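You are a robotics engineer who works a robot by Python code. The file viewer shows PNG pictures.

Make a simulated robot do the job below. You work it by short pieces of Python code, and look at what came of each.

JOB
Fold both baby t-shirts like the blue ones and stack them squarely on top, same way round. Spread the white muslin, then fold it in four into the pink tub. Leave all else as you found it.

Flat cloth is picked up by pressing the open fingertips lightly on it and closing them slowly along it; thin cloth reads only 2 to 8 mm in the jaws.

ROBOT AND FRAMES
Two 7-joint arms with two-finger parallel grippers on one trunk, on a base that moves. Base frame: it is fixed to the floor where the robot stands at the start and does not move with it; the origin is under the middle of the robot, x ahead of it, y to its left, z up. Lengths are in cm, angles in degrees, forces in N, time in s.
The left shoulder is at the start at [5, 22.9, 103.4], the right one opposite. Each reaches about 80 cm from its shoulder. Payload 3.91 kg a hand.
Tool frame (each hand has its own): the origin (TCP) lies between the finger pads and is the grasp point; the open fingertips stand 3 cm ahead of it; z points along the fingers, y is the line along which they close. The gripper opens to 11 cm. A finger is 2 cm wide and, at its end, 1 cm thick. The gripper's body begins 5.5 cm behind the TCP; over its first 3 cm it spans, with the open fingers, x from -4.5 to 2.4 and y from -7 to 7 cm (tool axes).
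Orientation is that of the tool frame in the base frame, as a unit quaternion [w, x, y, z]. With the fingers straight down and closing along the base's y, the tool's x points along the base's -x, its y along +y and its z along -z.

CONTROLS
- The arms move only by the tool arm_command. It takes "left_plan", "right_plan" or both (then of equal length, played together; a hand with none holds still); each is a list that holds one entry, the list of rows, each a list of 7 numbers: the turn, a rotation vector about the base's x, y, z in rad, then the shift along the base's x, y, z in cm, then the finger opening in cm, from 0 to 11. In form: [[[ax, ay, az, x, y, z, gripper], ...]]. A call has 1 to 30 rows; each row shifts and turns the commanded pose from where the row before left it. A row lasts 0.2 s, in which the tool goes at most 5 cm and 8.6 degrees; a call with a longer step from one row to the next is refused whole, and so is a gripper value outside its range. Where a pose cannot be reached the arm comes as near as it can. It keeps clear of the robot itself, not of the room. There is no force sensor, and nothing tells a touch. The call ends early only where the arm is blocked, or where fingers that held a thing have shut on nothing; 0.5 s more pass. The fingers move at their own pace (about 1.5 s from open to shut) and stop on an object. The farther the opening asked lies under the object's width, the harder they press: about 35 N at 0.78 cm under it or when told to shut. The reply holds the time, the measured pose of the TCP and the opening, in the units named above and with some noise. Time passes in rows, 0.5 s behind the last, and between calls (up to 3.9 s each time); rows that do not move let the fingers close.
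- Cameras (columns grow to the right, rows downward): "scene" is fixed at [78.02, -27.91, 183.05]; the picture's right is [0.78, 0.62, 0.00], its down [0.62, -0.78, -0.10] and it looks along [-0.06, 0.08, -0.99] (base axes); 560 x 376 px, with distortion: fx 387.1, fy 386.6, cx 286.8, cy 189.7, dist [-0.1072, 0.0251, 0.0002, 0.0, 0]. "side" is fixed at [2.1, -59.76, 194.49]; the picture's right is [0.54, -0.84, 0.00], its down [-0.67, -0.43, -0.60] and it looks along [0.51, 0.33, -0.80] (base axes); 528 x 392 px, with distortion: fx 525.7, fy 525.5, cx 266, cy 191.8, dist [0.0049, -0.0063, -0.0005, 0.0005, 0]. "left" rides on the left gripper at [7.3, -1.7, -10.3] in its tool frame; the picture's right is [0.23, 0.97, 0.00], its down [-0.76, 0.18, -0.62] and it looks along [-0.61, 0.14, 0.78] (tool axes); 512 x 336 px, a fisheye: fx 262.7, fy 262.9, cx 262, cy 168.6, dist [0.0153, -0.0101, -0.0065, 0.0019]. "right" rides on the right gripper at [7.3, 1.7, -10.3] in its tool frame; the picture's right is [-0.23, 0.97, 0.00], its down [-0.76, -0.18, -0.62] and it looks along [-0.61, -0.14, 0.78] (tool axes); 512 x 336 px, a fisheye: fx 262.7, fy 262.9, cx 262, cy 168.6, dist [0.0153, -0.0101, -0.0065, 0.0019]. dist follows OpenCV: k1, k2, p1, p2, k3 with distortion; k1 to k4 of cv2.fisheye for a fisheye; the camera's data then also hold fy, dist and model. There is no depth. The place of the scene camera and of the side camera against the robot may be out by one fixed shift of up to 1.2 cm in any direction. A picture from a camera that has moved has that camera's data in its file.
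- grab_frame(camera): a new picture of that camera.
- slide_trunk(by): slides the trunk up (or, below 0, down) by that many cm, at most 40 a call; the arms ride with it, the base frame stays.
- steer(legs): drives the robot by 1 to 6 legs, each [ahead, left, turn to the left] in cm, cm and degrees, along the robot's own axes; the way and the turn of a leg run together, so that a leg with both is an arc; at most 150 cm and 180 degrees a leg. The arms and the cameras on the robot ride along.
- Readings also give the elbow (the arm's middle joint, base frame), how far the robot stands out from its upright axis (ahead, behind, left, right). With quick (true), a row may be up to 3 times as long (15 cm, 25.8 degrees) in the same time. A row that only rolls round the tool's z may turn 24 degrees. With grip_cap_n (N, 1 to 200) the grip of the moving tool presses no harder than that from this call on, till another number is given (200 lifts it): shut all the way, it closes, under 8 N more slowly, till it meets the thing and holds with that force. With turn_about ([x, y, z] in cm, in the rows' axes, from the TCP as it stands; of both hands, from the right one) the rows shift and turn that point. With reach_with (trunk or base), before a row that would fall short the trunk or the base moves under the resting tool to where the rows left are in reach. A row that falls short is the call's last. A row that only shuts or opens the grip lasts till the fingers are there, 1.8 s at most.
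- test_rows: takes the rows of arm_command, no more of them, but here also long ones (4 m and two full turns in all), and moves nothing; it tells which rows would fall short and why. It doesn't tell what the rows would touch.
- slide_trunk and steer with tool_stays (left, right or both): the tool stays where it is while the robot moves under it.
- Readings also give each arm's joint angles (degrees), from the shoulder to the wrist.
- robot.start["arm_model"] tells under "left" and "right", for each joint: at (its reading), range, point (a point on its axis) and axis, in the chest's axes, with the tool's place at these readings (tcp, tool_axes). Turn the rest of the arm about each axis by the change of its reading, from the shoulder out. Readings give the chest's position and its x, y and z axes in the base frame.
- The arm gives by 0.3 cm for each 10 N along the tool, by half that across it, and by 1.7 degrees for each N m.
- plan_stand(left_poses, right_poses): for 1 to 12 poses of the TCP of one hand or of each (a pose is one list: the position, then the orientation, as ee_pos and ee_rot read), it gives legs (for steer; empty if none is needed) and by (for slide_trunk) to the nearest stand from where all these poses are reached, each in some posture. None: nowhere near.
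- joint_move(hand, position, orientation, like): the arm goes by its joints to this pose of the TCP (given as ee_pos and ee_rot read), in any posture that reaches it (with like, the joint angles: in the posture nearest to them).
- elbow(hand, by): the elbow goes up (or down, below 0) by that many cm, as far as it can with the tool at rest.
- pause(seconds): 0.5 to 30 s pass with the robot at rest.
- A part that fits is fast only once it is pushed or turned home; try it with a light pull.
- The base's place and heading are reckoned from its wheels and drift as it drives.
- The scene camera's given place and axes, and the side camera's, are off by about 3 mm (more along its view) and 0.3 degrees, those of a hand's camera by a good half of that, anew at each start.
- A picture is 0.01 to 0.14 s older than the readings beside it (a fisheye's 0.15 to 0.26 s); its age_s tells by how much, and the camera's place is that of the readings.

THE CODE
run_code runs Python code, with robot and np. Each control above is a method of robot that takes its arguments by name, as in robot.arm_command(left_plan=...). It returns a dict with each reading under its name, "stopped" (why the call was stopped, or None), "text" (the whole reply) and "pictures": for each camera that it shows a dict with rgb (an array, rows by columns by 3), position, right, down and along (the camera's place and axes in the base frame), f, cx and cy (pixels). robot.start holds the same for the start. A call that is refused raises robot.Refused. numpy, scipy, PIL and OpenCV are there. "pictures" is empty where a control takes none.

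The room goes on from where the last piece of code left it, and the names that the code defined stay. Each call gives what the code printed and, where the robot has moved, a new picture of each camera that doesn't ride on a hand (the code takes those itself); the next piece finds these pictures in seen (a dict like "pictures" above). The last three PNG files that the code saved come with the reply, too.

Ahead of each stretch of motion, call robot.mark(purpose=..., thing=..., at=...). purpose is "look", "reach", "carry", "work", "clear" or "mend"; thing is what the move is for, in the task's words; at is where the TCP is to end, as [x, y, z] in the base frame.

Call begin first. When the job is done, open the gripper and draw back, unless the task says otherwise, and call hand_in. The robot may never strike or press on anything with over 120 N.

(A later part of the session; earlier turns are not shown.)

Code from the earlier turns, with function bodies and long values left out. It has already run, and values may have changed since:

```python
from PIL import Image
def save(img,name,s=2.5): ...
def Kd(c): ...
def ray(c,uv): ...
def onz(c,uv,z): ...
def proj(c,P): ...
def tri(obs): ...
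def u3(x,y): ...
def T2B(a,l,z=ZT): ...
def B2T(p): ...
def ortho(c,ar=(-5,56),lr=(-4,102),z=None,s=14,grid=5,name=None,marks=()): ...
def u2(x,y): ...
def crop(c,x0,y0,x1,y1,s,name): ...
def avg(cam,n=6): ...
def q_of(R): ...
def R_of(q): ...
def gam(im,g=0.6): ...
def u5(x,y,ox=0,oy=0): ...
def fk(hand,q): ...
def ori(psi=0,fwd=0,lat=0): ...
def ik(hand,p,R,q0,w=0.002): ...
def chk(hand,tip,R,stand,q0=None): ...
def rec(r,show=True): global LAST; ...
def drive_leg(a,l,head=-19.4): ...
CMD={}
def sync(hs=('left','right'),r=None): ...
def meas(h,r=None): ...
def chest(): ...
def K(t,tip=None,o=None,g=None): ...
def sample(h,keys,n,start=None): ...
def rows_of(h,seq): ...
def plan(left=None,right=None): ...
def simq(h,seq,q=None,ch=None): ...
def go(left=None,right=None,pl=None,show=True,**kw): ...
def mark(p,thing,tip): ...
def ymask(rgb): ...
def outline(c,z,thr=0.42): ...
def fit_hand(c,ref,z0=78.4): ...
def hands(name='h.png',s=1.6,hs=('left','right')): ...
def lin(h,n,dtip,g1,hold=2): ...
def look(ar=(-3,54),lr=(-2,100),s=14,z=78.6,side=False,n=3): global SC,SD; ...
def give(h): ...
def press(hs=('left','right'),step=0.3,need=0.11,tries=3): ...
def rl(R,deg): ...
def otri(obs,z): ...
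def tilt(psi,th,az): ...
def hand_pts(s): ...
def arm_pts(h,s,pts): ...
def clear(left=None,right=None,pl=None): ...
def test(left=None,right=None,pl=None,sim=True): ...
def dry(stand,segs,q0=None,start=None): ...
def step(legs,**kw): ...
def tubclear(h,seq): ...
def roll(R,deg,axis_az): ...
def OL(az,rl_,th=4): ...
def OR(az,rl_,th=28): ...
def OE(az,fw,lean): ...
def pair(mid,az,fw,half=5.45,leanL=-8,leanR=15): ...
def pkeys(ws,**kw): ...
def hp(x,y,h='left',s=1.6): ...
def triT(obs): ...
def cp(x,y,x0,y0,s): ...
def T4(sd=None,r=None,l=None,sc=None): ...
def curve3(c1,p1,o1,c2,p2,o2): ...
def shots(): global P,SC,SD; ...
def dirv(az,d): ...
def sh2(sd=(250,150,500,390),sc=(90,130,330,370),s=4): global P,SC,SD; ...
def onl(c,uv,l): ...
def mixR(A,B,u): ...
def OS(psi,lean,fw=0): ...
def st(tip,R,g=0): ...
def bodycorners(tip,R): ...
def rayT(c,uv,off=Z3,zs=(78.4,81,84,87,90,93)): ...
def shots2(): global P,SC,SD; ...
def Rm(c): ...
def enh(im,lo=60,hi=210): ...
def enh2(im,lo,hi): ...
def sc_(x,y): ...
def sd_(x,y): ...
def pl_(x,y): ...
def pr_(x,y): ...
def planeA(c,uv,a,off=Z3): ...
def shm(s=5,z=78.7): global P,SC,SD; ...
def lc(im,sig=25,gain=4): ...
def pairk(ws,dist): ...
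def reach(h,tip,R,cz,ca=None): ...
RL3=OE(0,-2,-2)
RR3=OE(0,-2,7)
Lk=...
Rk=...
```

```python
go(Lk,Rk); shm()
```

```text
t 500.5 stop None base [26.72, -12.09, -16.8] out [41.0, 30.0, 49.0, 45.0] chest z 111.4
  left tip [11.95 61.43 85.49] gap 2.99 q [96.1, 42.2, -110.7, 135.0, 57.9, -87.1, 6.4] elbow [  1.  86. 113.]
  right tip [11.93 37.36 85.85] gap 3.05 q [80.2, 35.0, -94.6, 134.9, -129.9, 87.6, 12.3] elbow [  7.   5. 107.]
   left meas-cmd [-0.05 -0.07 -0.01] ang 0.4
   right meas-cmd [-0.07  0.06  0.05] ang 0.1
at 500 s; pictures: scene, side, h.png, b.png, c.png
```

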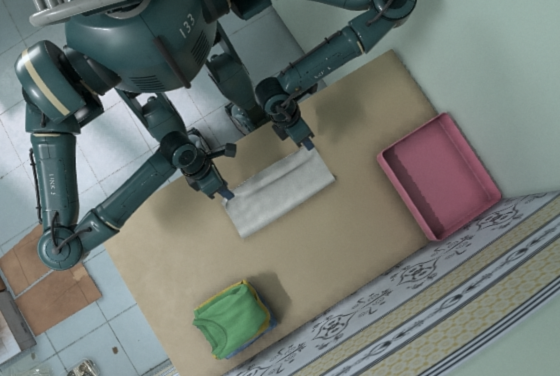

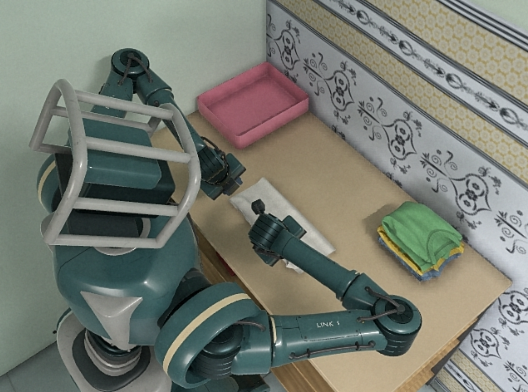

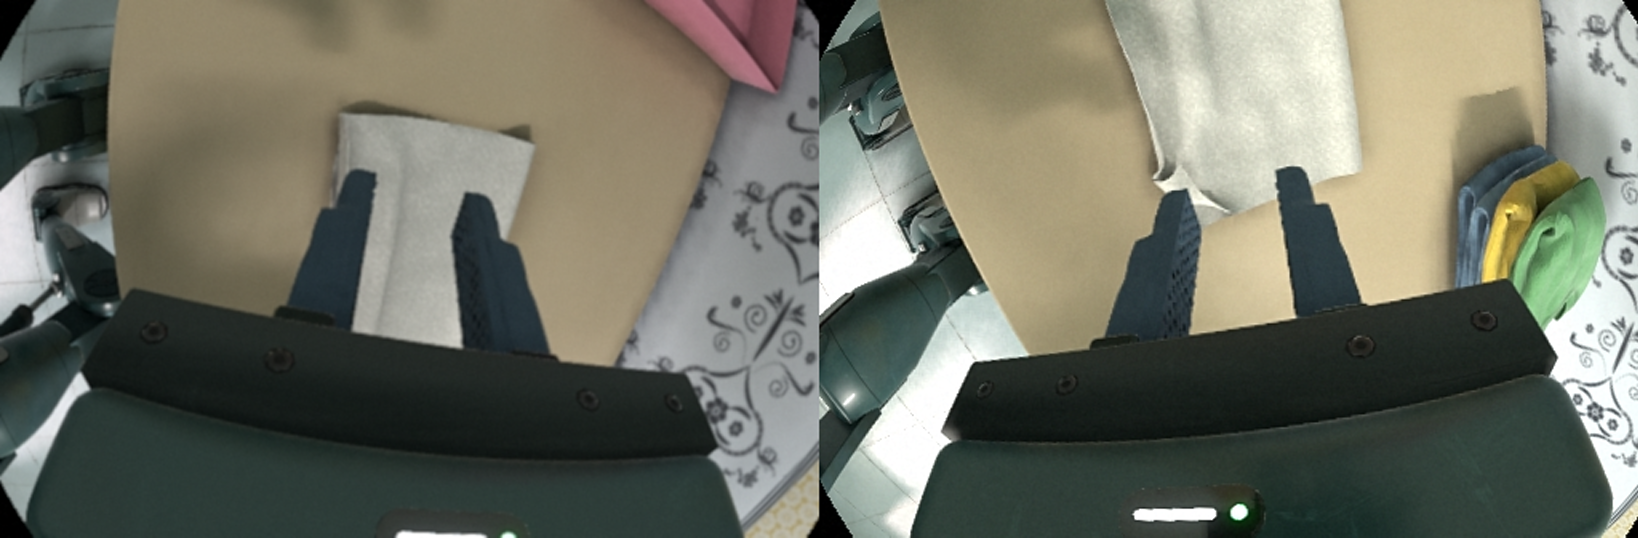

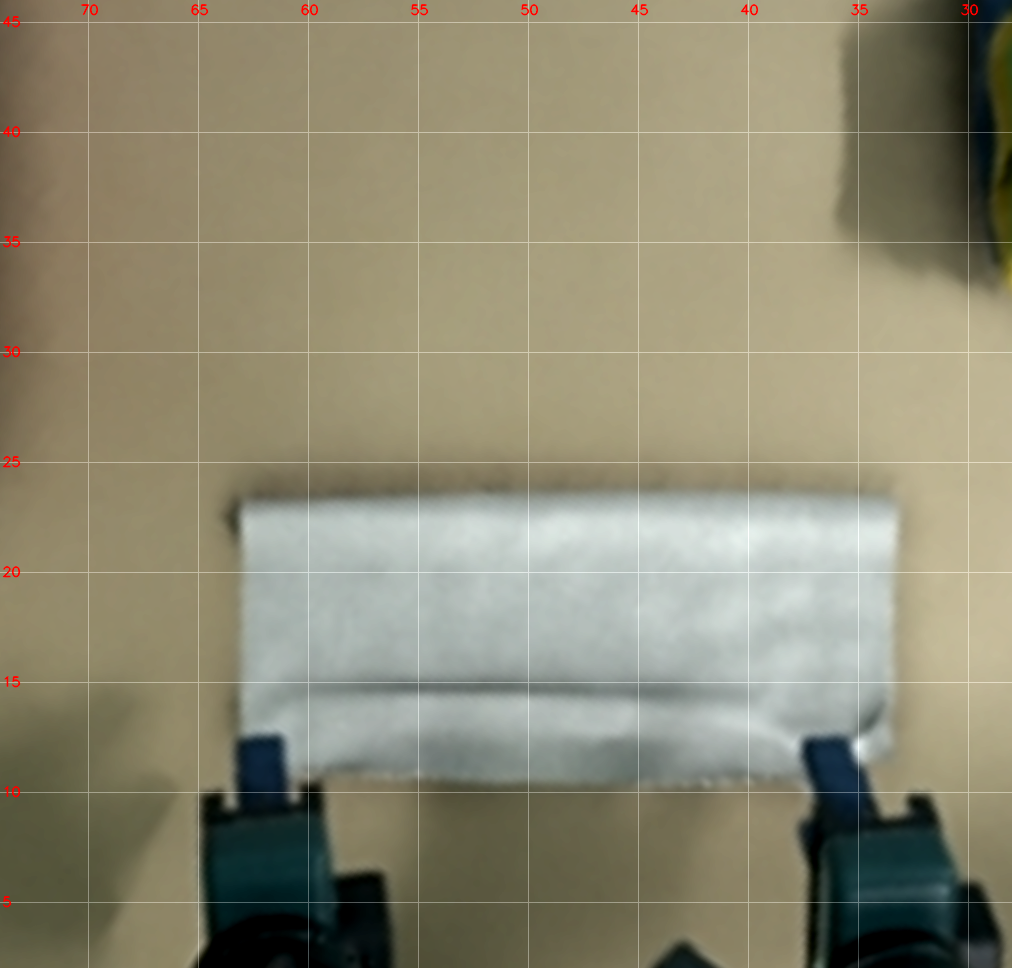

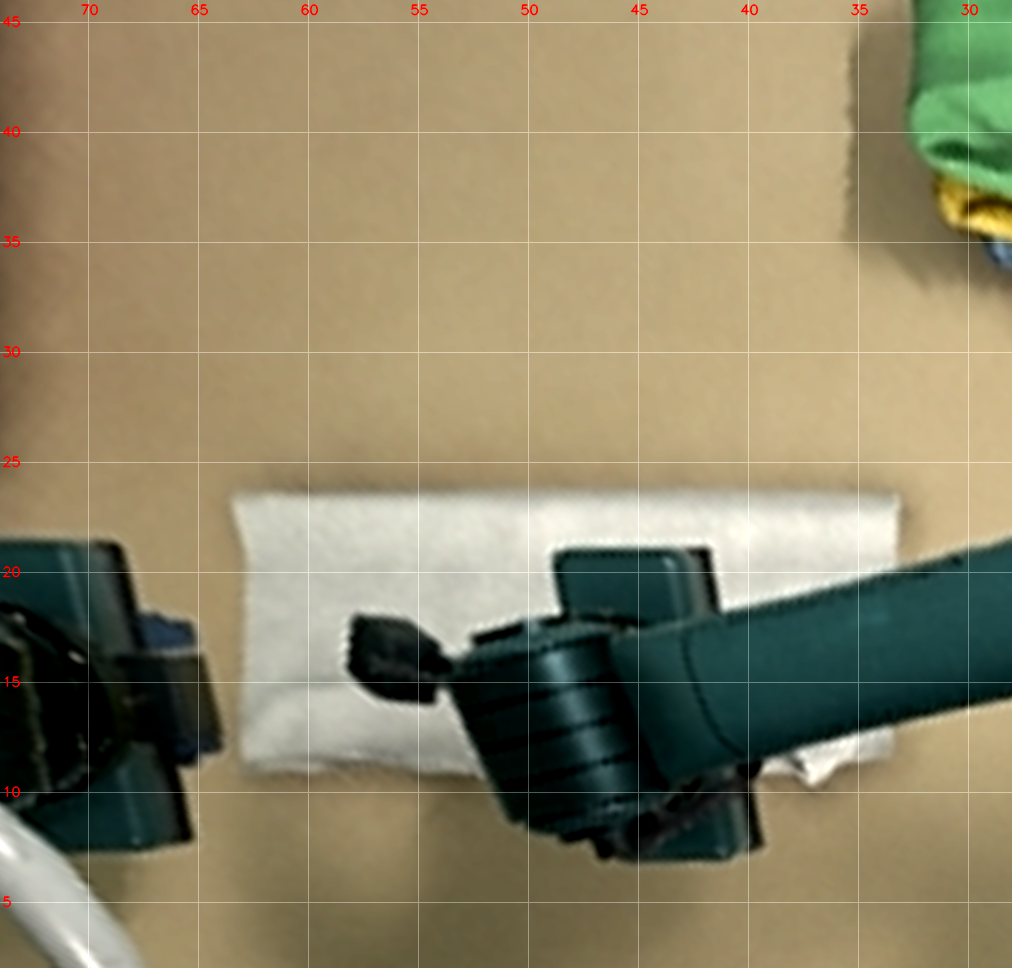

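```python
RL4=OS(-178,-1,-3); RR4=OS(2,1,26)
Lk=[K(6,(19,62.5,86),mixR(CMD['left']['R'],RL4,0.55),2.8),K(12,(22.3,62.4,82),RL4,2.8)]
Rk=[K(6,(11,48,86),mixR(CMD['right']['R'],RR4,0.52),2.8),K(13,(13.2,62.0,82.3),RR4,2.8)]
test(Lk,Rk)
c0,R0=chest(); ST=(c0[0],c0[1],c0[2],2.6)
s1=([K(3,(22.3,62.4,77.7),RL4)],[K(3,(13.2,62,78.3),RR4)])
s2=([K(3,(22.3,59.5,82.5),OS(-178,2,-2)),K(8,(22.3,49,88.7),OS(-179,15,2)),K(14,(22.3,37,80.3),OS(-180,30,5))],[K(3,(13.2,59.1,83),OS(2,4,27)),K(8,(13.2,48.6,89.2),OS(1,15,31)),K(14,(13.2,36.6,80.8),OS(0,30,34))])
dry(ST,[(Lk,Rk),s1,s2]);
```

```text
left rows 13 max step 1.57 max turn 8.6
  ik err 0.0 end q [  93.   36. -108.   90.   96.  -75. -128.] elbow l range 84 88 end elbow [  4.  84. 112.]
right rows 13 max step 2.33 max turn 7.9
  ik err 0.0 end q [  89.  -18. -106.   83. -115.   80.  -72.] elbow l range 7 33 end elbow [  9.  33. 110.]
every row is in reach
clear: arms 4.0 (row 8), left wall 3.7, back wall 18.7, lowest body z 89.1
seg: arms 4.0(row 8) lwall 3.7 bwall 18.7 | left err 0.00 q [93, 36, -108, 90, 96, -75, -128] | right err 0.00 q [89, -18, -106, 83, -115, 80, -72]
seg: arms 5.1(row 0) lwall 8.5 bwall 18.7 | left err 0.00 q [89, 35, -110, 88, 93, -71, -129] | right err 0.00 q [85, -19, -110, 80, -119, 77, -71]
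seg: arms 3.5(row 13) lwall 9.3 bwall 18.7 | left err 1.00 q [74, -22, -90, 45, 57, -107, -118] | right err 0.02 q [51, 52, -86, 136, -163, 62, -74]
at 500 s; pictures: scene, side
```

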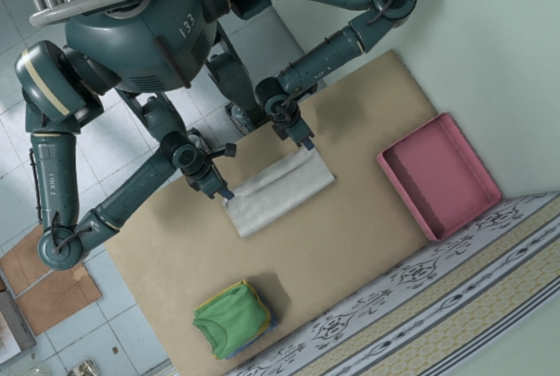

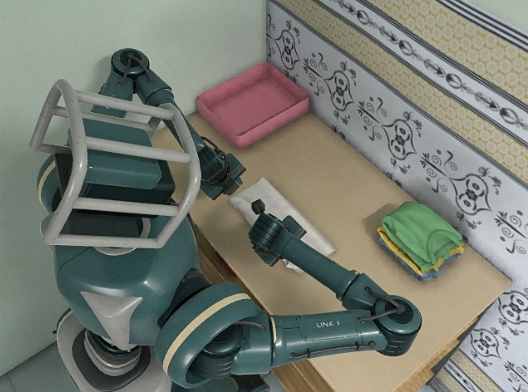

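```python
Lk=[K(7,(20.5,60.5,86),mixR(CMD['left']['R'],RL4,0.55),2.8),K(13,(22.3,62.4,82),RL4,2.8)]
Rk=[K(7,(11.5,49,86),mixR(CMD['right']['R'],RR4,0.55),2.8),K(13,(13.2,62.0,82.3),RR4,2.8)]
test(Lk,Rk)
s2=([K(3,(22.3,59.5,82.5),OS(-178,2,-3)),K(8,(22.3,49,88.7),OS(-179,12,-1)),K(14,(22.3,37,80.3),OS(-180,22,2))],[K(3,(13.2,59.1,83),OS(2,4,26)),K(8,(13.2,48.6,89.2),OS(1,14,28)),K(14,(13.2,36.6,80.8),OS(0,26,30))])
dry(ST,[(Lk,Rk),s1,s2])
mark('reach','white muslin, left end',(17.7,62,78))
go(Lk,Rk)
PL=avg('left',4); PR=avg('right',4)
Image.fromarray(enh(ortho(PL,(10,28),(52,72),z=77.8,s=45,grid=2),50,220)).save('a.png'); Image.fromarray(enh(ortho(PR,(6,24),(52,72),z=78.0,s=45,grid=2),50,255)).save('b.png')
```

```text
left rows 13 max step 1.74 max turn 7.4
  ik err 0.0 end q [  93.   36. -107.   90.   95.  -75. -128.] elbow l range 84 87 end elbow [  3.  84. 112.]
right rows 13 max step 2.59 max turn 7.2
  ik err 0.0 end q [  89.  -18. -106.   83. -115.   80.  -72.] elbow l range 7 33 end elbow [  9.  33. 110.]
every row is in reach
clear: arms 3.3 (row 9), left wall 5.3, back wall 18.7, lowest body z 89.1
seg: arms 3.3(row 9) lwall 5.3 bwall 18.7 | left err 0.00 q [93, 37, -107, 90, 95, -75, -128] | right err 0.00 q [89, -18, -106, 83, -115, 80, -72]
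seg: arms 5.1(row 0) lwall 8.4 bwall 18.7 | left err 0.00 q [88, 35, -109, 88, 93, -71, -129] | right err 0.00 q [84, -19, -110, 80, -119, 77, -71]
seg: arms 5.0(row 13) lwall 9.3 bwall 18.6 | left err 0.00 q [86, -22, -111, 45, 90, -92, -116] | right err 0.00 q [82, 47, -115, 135, -156, 58, -59]
t 503.6 stop None base [26.72, -12.09, -16.8] out [60.0, 30.0, 47.0, 30.0] chest z 111.34
  left tip [22.2  62.35 81.95] gap 2.99 q [93.6, 36.2, -108.6, 90.2, 96.3, -74.6, -128.7] elbow [  3.  84. 112.]
  right tip [13.17 62.07 82.33] gap 2.75 q [89.0, -18.3, -106.3, 83.1, -115.0, 79.9, -71.5] elbow [  9.  33. 110.]
   left meas-cmd [-0.1  -0.05 -0.05] ang 0.3
   right meas-cmd [-0.03  0.07  0.03] ang 0.3
at 504 s; pictures: scene, side, a.png, b.png
```

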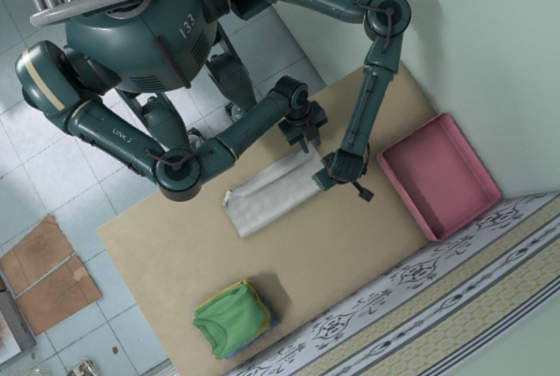

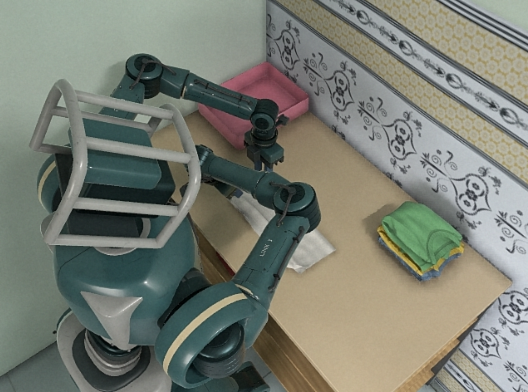

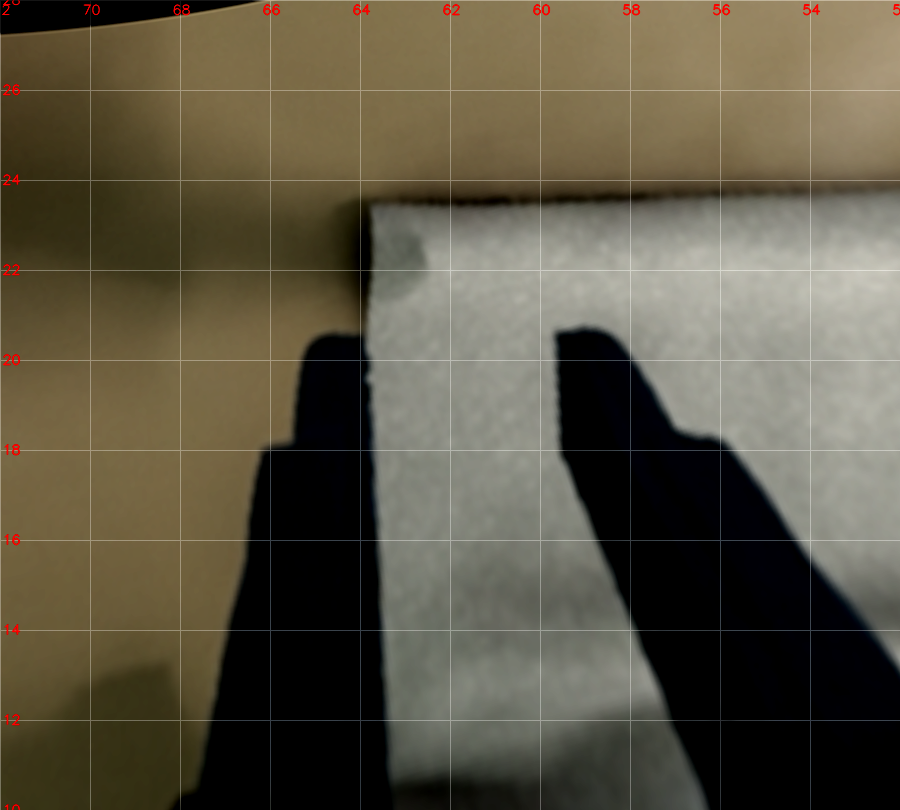

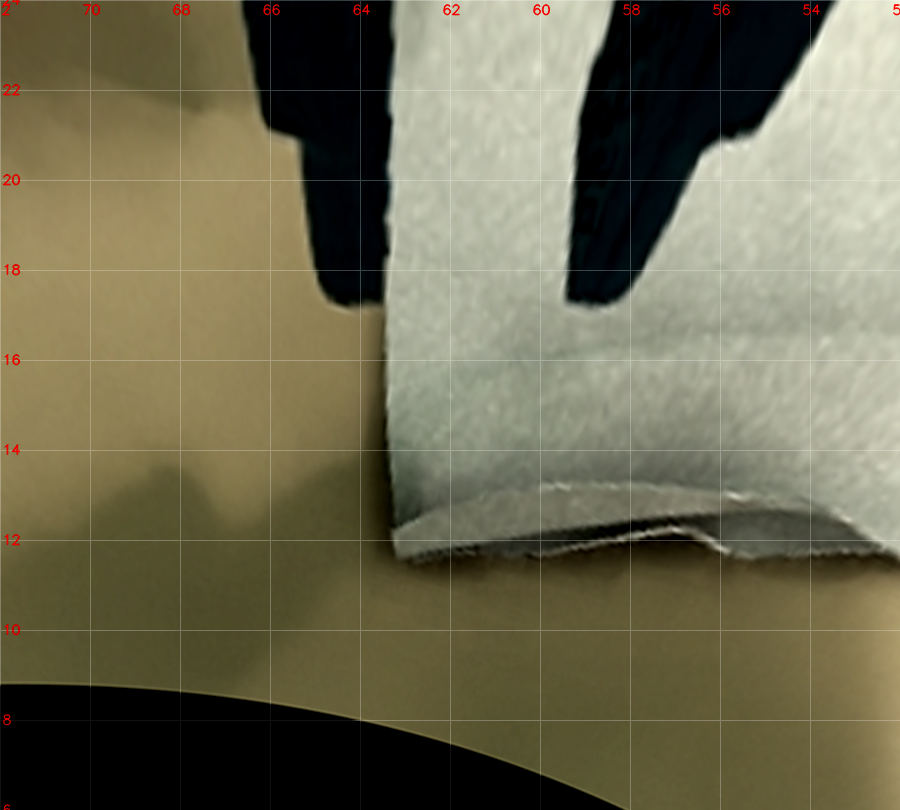

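```python
go([K(3,(22.1,62.6,77.85),RL4)],[K(3,(13.5,62.1,78.5),RR4)])
press(('left','right'),step=0.2,need=0.13,tries=4)
P=hands('a.png')
mark('work','white muslin: second fold',(17.7,36.8,80.5))
go(pl={'left':lin('left',6,(0,-1.1,0.03),0,2),'right':lin('right',6,(0,-1.1,0.03),0,2)})
go([K(3,(22.2,59.2,82),OS(-178,2,-3))],[K(3,(13.5,58.7,82.5),OS(2,4,26))])
P=hands('h.png')
```

```text
t 504.7 stop None base [26.72, -12.1, -16.8] out [59.0, 30.0, 46.0, 30.0] chest z 111.25
  left tip [22.03 62.58 77.8 ] gap 2.99 q [90.0, 35.2, -111.1, 88.4, 93.9, -70.0, -128.8] elbow [  4.  83. 111.]
  right tip [13.45 62.11 78.52] gap 2.75 q [85.2, -19.4, -110.3, 79.8, -117.6, 76.6, -71.1] elbow [  8.  33. 108.]
   left meas-cmd [-0.07 -0.02 -0.05] ang 0.1
   right meas-cmd [-0.05  0.01  0.02] ang 0.2
{'left': (0.3, array([22.04, 62.54, 77.75])), 'right': (0.13, array([13.44, 62.1 , 78.43]))}
t 507.1 stop None base [26.72, -12.09, -16.8] out [59.0, 30.0, 46.0, 30.0] chest z 111.25
  left tip [22.04 61.5  77.77] gap 0.37 q [89.5, 33.7, -110.6, 87.8, 93.9, -70.3, -128.0] elbow [  4.  83. 110.]
  right tip [13.43 61.12 78.42] gap 0.19 q [85.6, -17.5, -110.7, 82.5, -118.3, 76.3, -70.0] elbow [  9.  32. 108.]
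   left meas-cmd [-0.06 -0.    0.29] ang 0.4
   right meas-cmd [-0.07  0.12  0.09] ang 0.4
t 508.2 stop None base [26.72, -12.1, -16.8] out [59.0, 30.0, 44.0, 30.0] chest z 111.25
  left tip [22.09 59.18 82.01] gap 0.37 q [93.7, 30.3, -108.6, 89.2, 95.2, -76.7, -123.3] elbow [  5.  81. 112.]
  right tip [13.44 58.69 82.51] gap 0.19 q [90.6, -10.6, -107.0, 93.5, -117.4, 77.7, -67.3] elbow [ 10.  29. 111.]
   left meas-cmd [-0.11 -0.02  0.01] ang 0.2
   right meas-cmd [-0.06 -0.01  0.01] ang 0.3
at 508 s; pictures: scene, side, a.png, h.png
```

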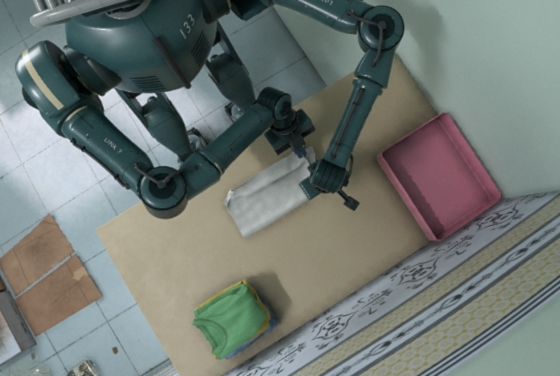

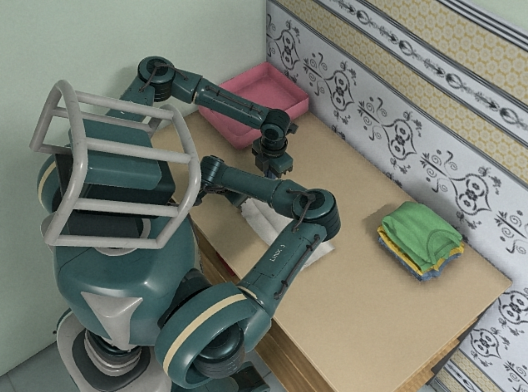

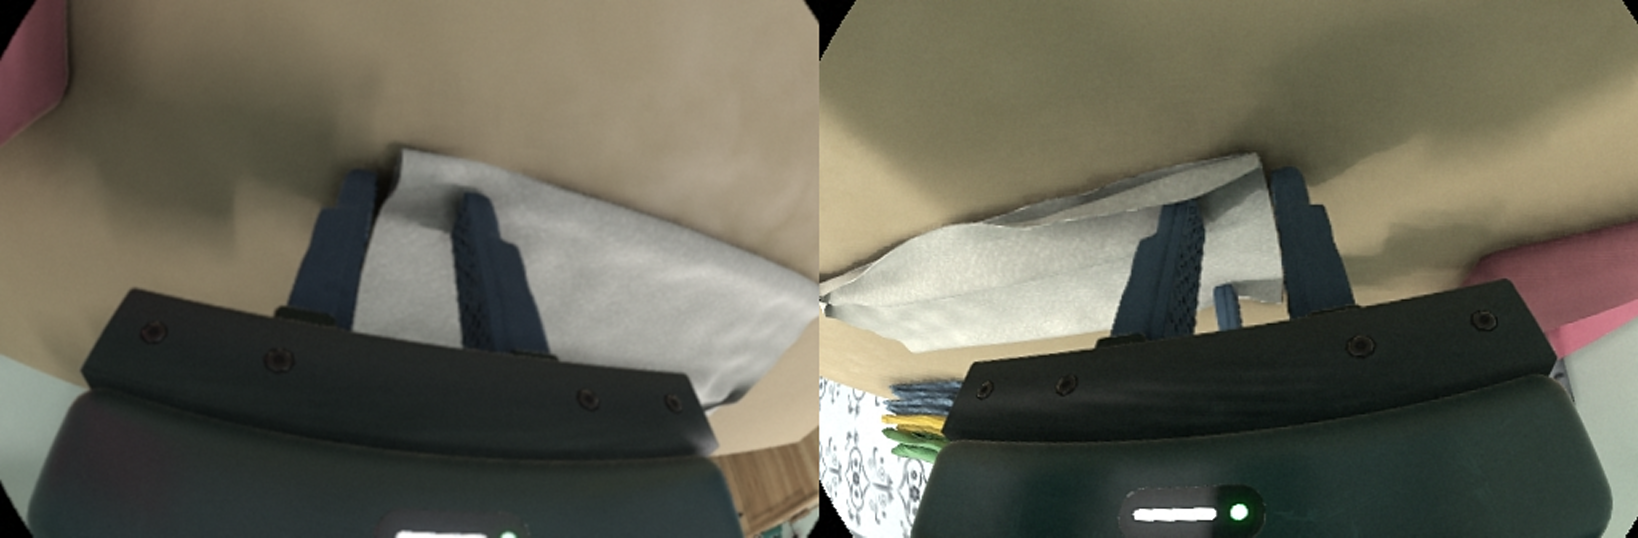

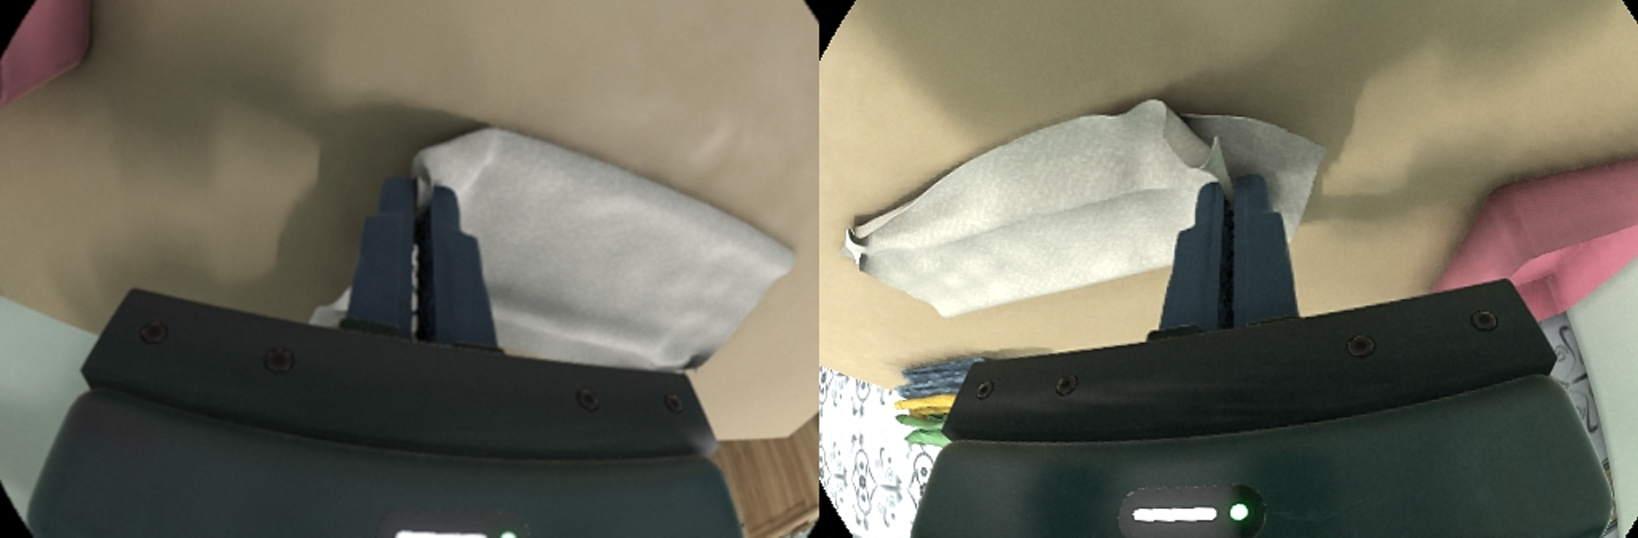

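```python
print('lower corner',B2T(onz(P['right'],hp(1325,147,'right'),77.95)[0]).round(1))
mark('mend','white muslin: regrip both layers',(13.3,61.8,78.3))
RR5=OS(2,-4,23)
Lk=[K(3,(22.1,61.3,78.6),RL4),K(7,(22.1,61.3,78.6),RL4)]
Rk=[K(3,(13.5,61.0,79.6),RR5,0),K(7,(13.4,61.9,80.2),RR5,3.2)]
test(Lk,Rk); go(Lk,Rk)
PR=avg('right',4); Image.fromarray(enh(crop(PR,170,20,350,170,7,'a.png'),50,255)).save('a.png'); Image.fromarray(enh(ortho(PR,(6,24),(52,72),z=78.0,s=45,grid=2),50,255)).save('b.png')
```

```text
lower corner [17.1 63.2 78. ]
left rows 7 max step 1.91 max turn 1.0
  ik err 0.0 end q [  90.   34. -109.   89.   94.  -71. -127.] elbow l range 82 83 end elbow [  4.  83. 111.]
right rows 7 max step 1.75 max turn 2.8
  ik err 0.0 end q [  87.  -21. -108.   76. -111.   81.  -78.] elbow l range 31 34 end elbow [  8.  34. 109.]
every row is in reach
clear: arms 3.8 (row 6), left wall 9.3, back wall 18.8, lowest body z 86.4
t 510.1 stop None base [26.72, -12.1, -16.8] out [59.0, 30.0, 46.0, 30.0] chest z 111.35
  left tip [22.03 61.32 78.58] gap 0.37 q [90.4, 33.6, -110.4, 88.4, 94.3, -71.1, -127.3] elbow [  4.  83. 111.]
  right tip [13.34 61.97 80.23] gap 3.25 q [87.1, -21.7, -108.3, 75.5, -110.9, 80.8, -77.2] elbow [  8.  35. 109.]
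   left meas-cmd [-0.07  0.02 -0.02] ang 0.4
   right meas-cmd [-0.06  0.07  0.03] ang 0.3
at 510 s; pictures: scene, side, a.png, b.png
```

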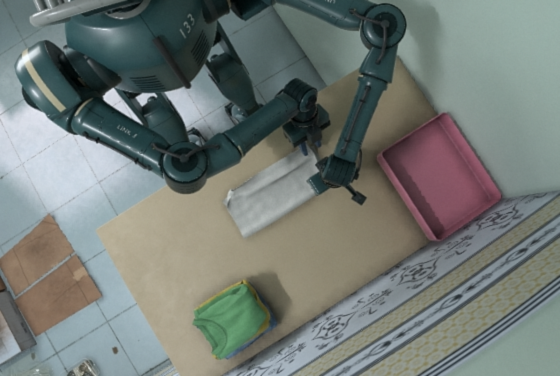

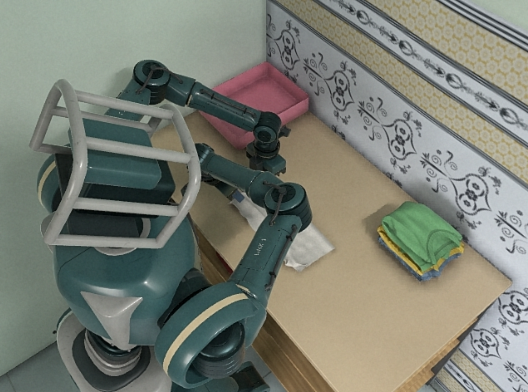

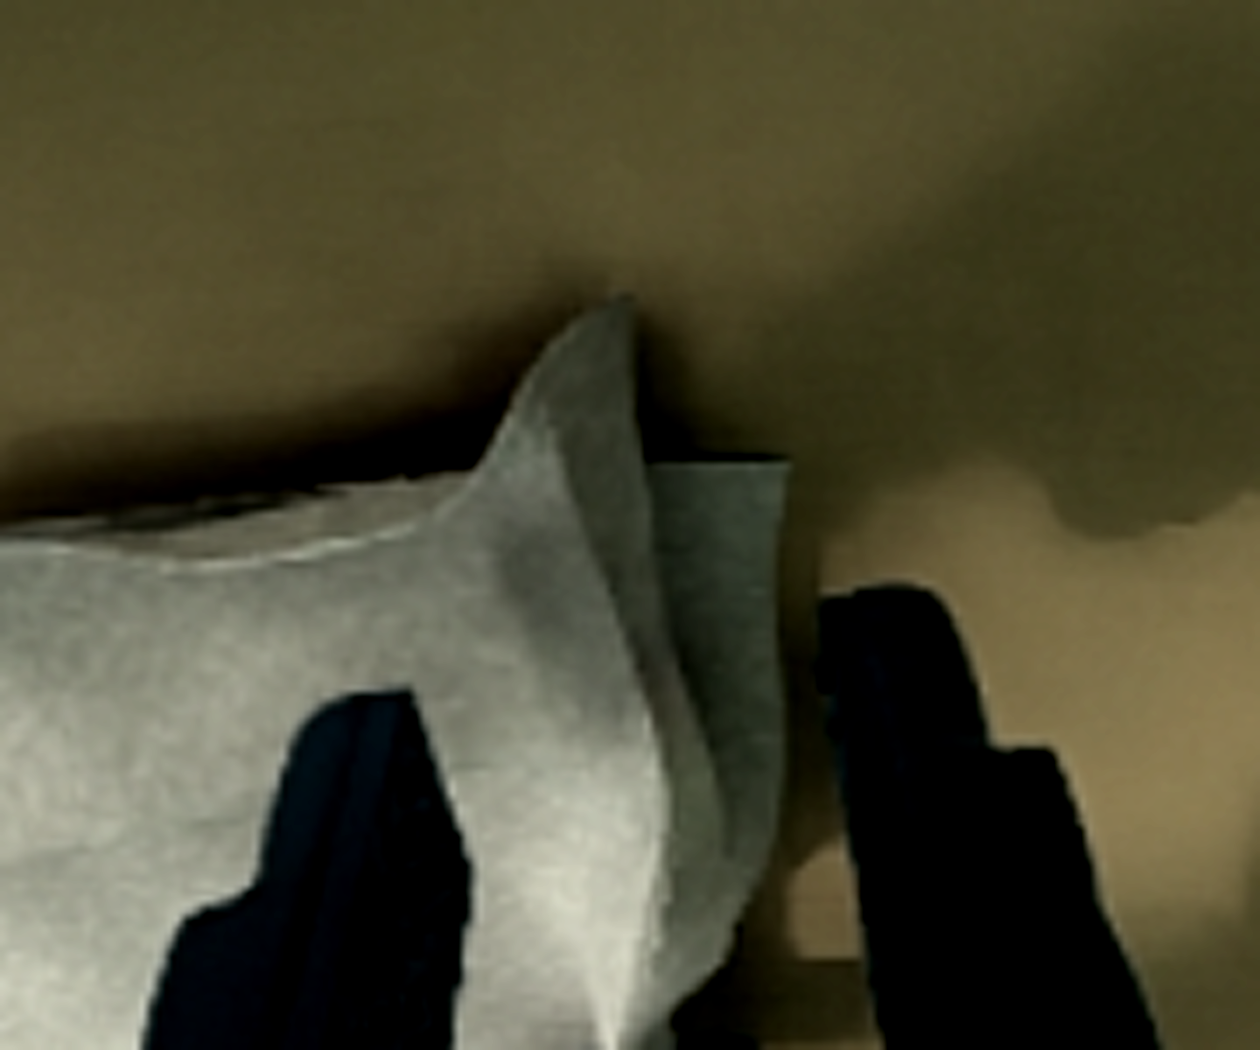

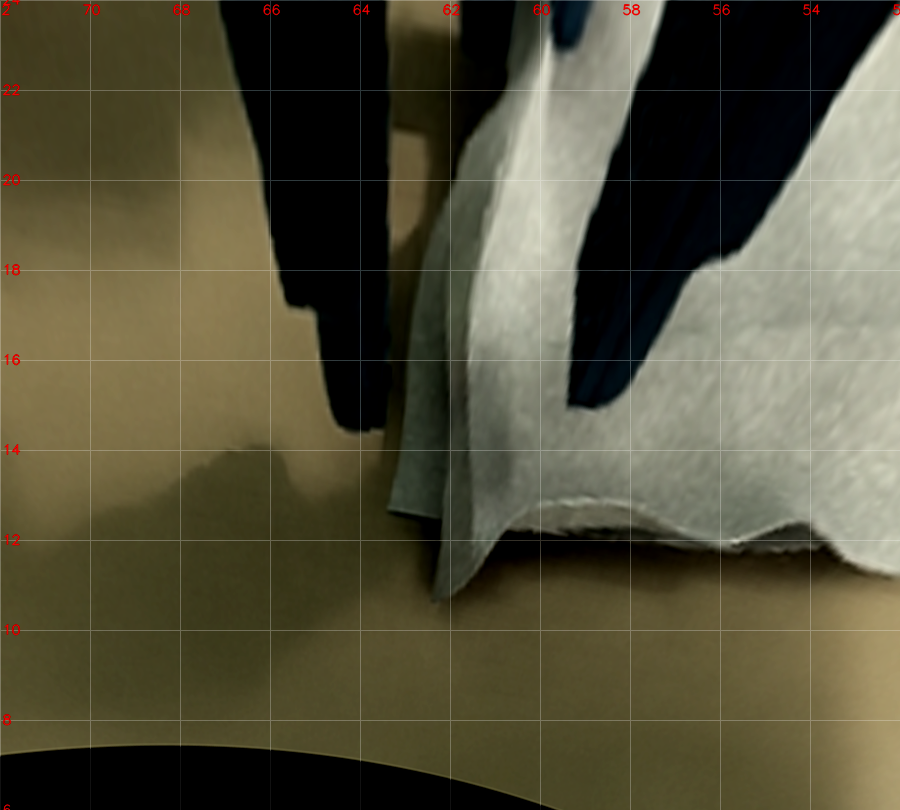

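```python
shm()
print(meas('left')[0], meas('right')[0])
```

```text
[22.03245677 61.319456   78.57545314] [13.34284287 61.97300555 80.22559864]
at 510 s; pictures: h.png, b.png, c.png
```

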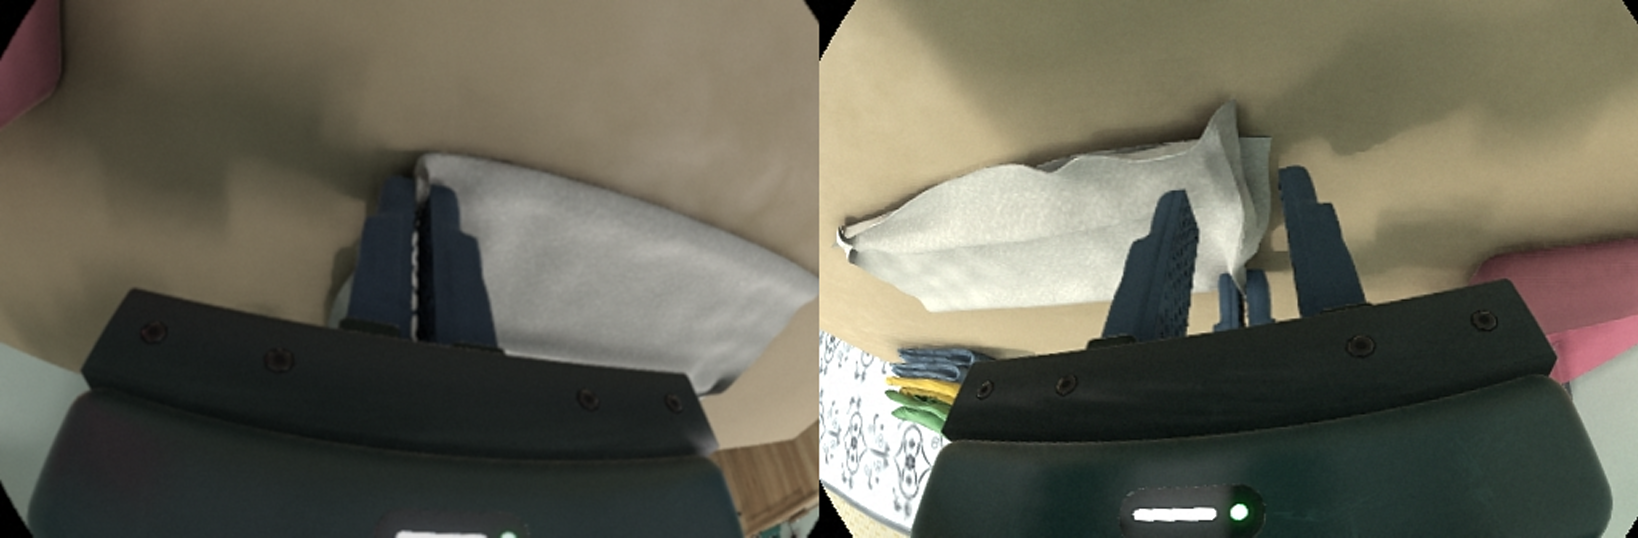

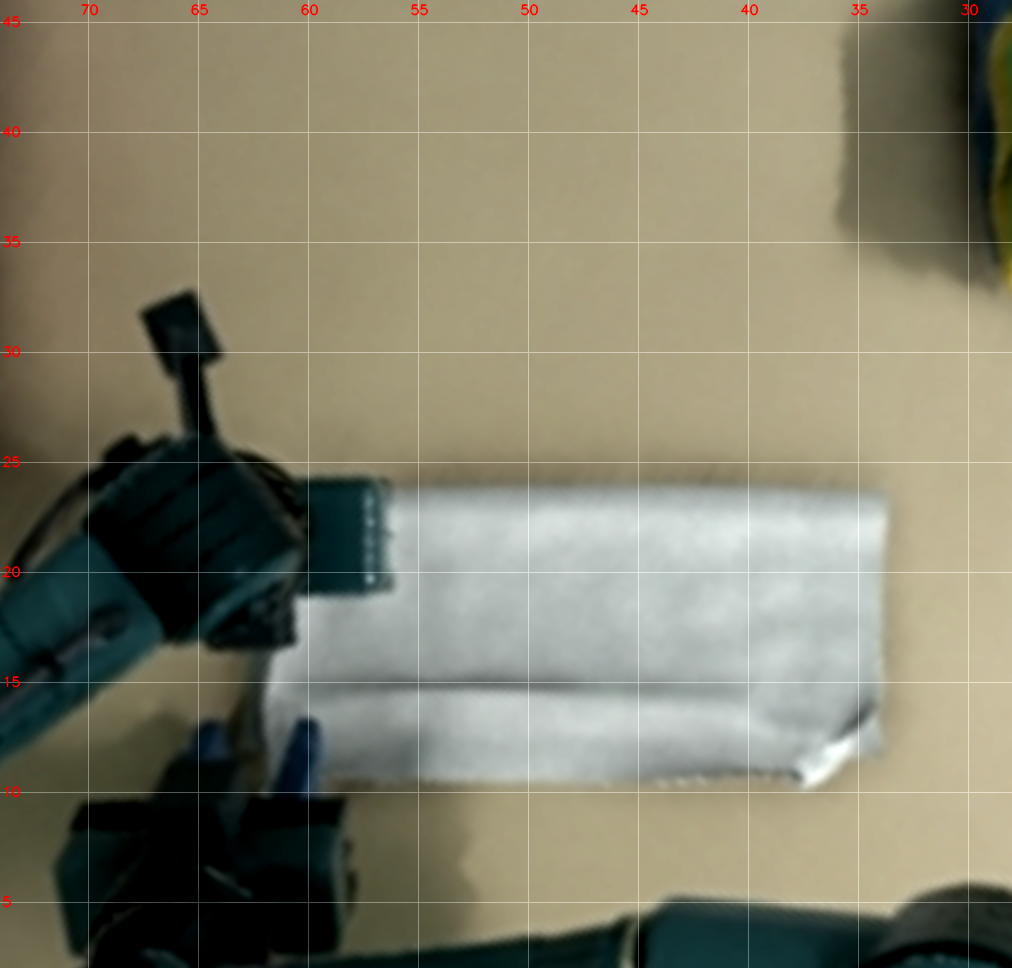

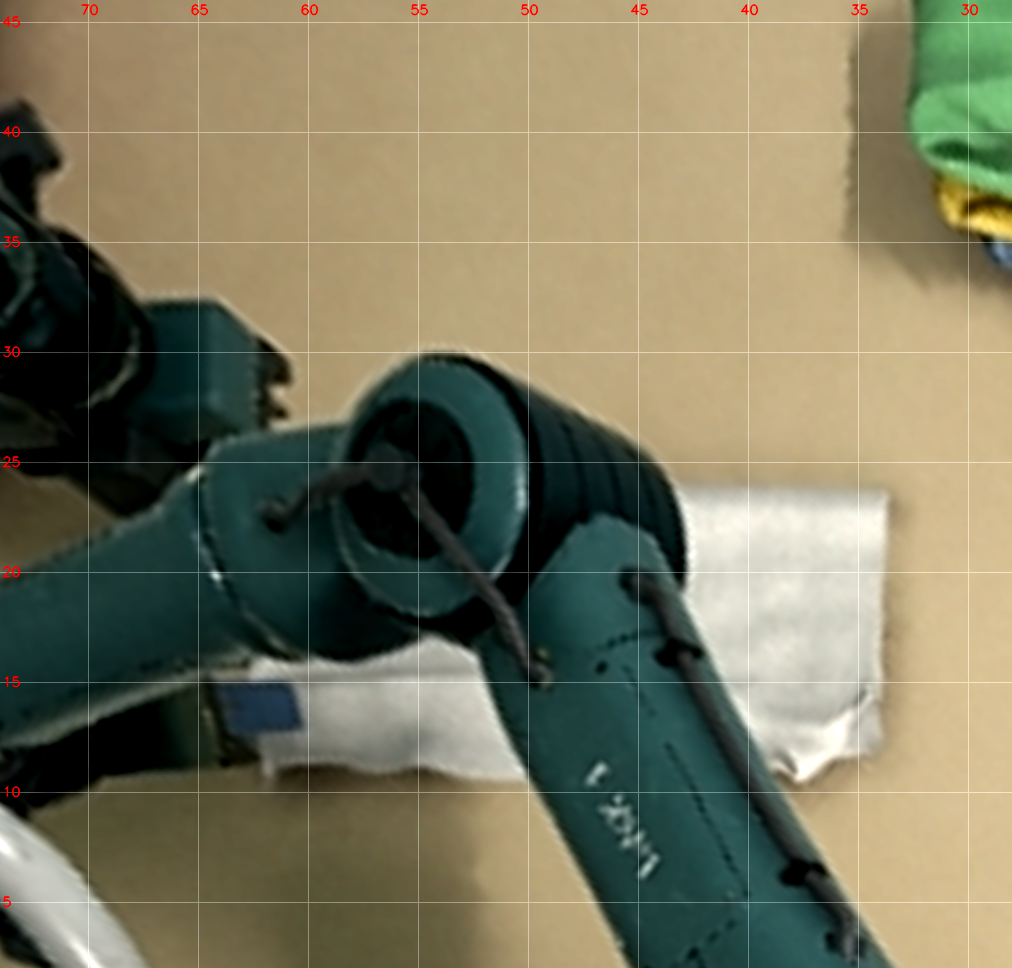

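```python
mark('mend','white muslin',(13.9,61.9,78.4))
Rk=[K(3,(13.9,61.9,78.4),RR5,3.2)]
test(None,Rk)
go(None,Rk)
press(('right',),step=0.2,need=0.2,tries=3)
P=hands('h.png',s=2,hs=('right',))
```

```text
right rows 3 max step 0.76 max turn 0.0
  ik err 0.0 end q [  85.  -22. -110.   73. -112.   79.  -78.] elbow l range 35 35 end elbow [  8.  35. 108.]
every row is in reach
clear: arms 3.8 (row 2), left wall 9.4, back wall 18.9, lowest body z 85.2
t 511.0 stop None base [26.72, -12.1, -16.8] out [59.0, 30.0, 46.0, 30.0] chest z 111.35
  left tip [22.03 61.32 78.58] gap 0.37 q [90.4, 33.6, -110.4, 88.4, 94.3, -71.1, -127.3] elbow [  4.  83. 111.]
  right tip [13.87 61.99 78.39] gap 3.25 q [85.1, -22.2, -110.3, 73.2, -112.0, 78.9, -77.8] elbow [  8.  35. 108.]
   right meas-cmd [-0.03  0.09 -0.01] ang 0.2
{'right': (0.31, array([13.85, 62.  , 78.31]))}
at 512 s; pictures: scene, side, h.png
```

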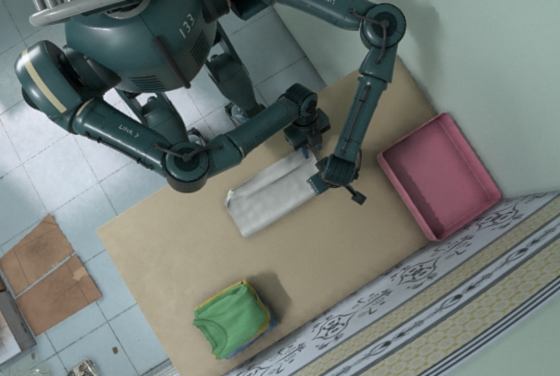

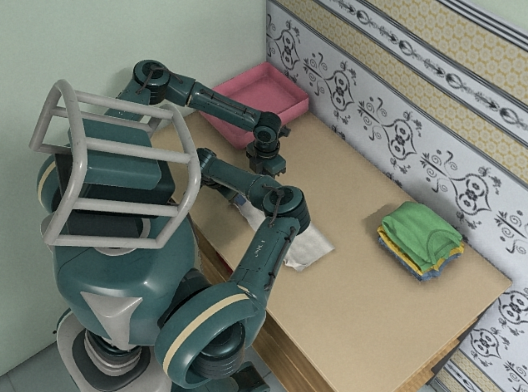

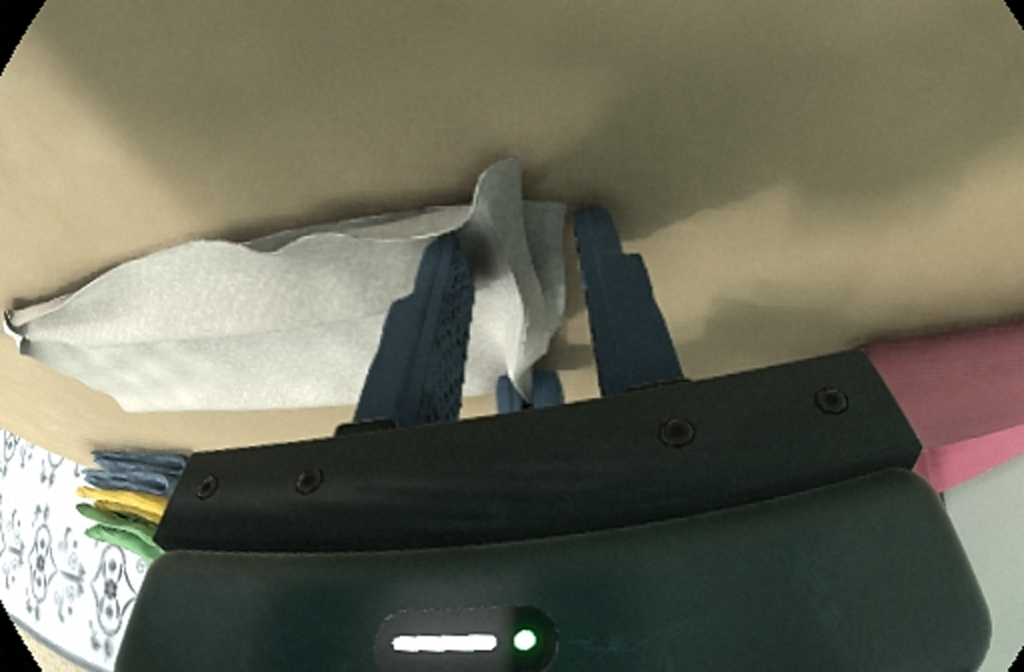

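```python
go(pl={'right':lin('right',3,(0,-0.5,0),1.7,0)})
P=hands('h.png',s=2,hs=('right',))
```

```text
t 512.9 stop None base [26.72, -12.09, -16.8] out [59.0, 30.0, 46.0, 30.0] chest z 111.36
  left tip [22.   61.32 78.59] gap 0.37 q [90.4, 33.6, -110.4, 88.4, 94.3, -71.1, -127.3] elbow [  4.  83. 111.]
  right tip [13.81 61.49 78.34] gap 1.58 q [85.2, -21.2, -110.5, 74.9, -112.5, 78.6, -76.9] elbow [  8.  34. 108.]
   right meas-cmd [-0.09  0.09  0.34] ang 0.5
at 513 s; pictures: scene, side, h.png
```

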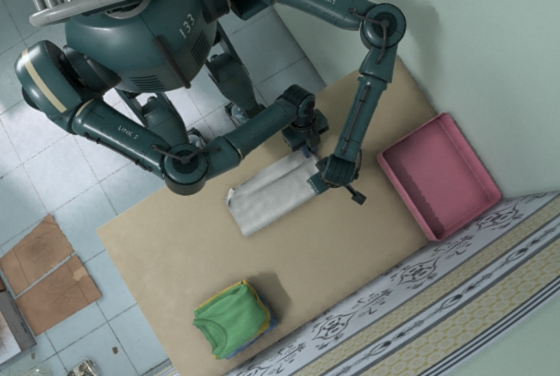

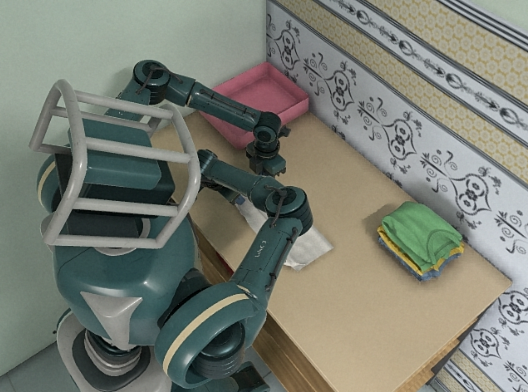

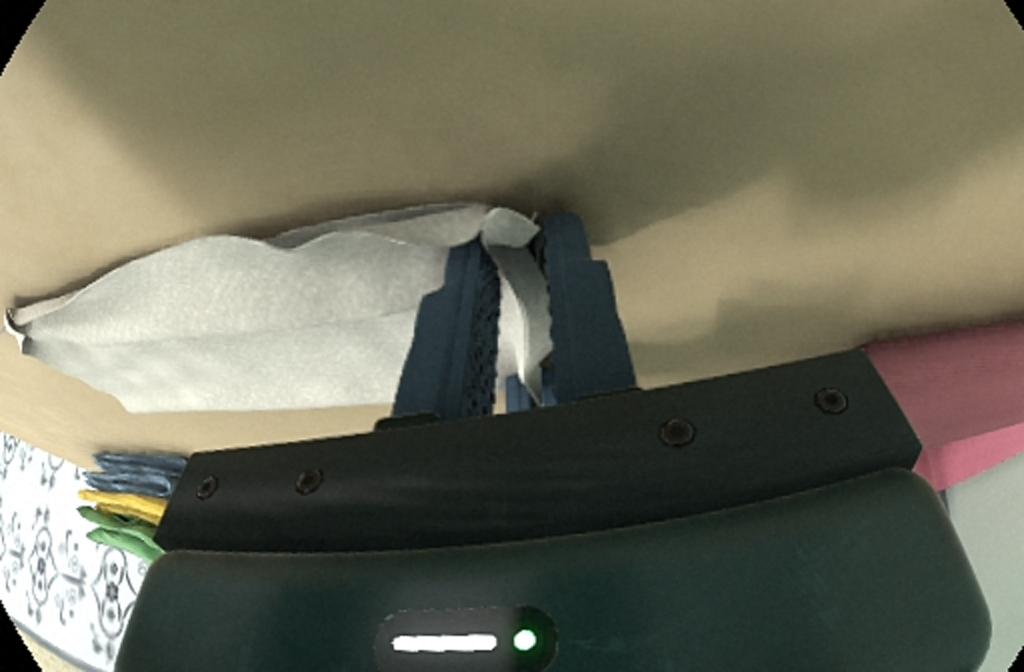

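```python
go(pl={'right':lin('right',3,(0,-0.4,0),0.0,3)})
P=hands('h.png',s=2,hs=('right',))
```

```text
t 514.2 stop None base [26.72, -12.09, -16.8] out [59.0, 30.0, 46.0, 30.0] chest z 111.36
  left tip [22.   61.32 78.59] gap 0.37 q [90.4, 33.6, -110.4, 88.4, 94.3, -71.1, -127.3] elbow [  4.  83. 111.]
  right tip [13.83 61.14 78.33] gap 0.7 q [85.4, -20.7, -110.5, 75.5, -112.3, 78.8, -76.9] elbow [  8.  34. 108.]
   right meas-cmd [-0.07  0.14  0.33] ang 0.2
at 514 s; pictures: scene, side, h.png
```

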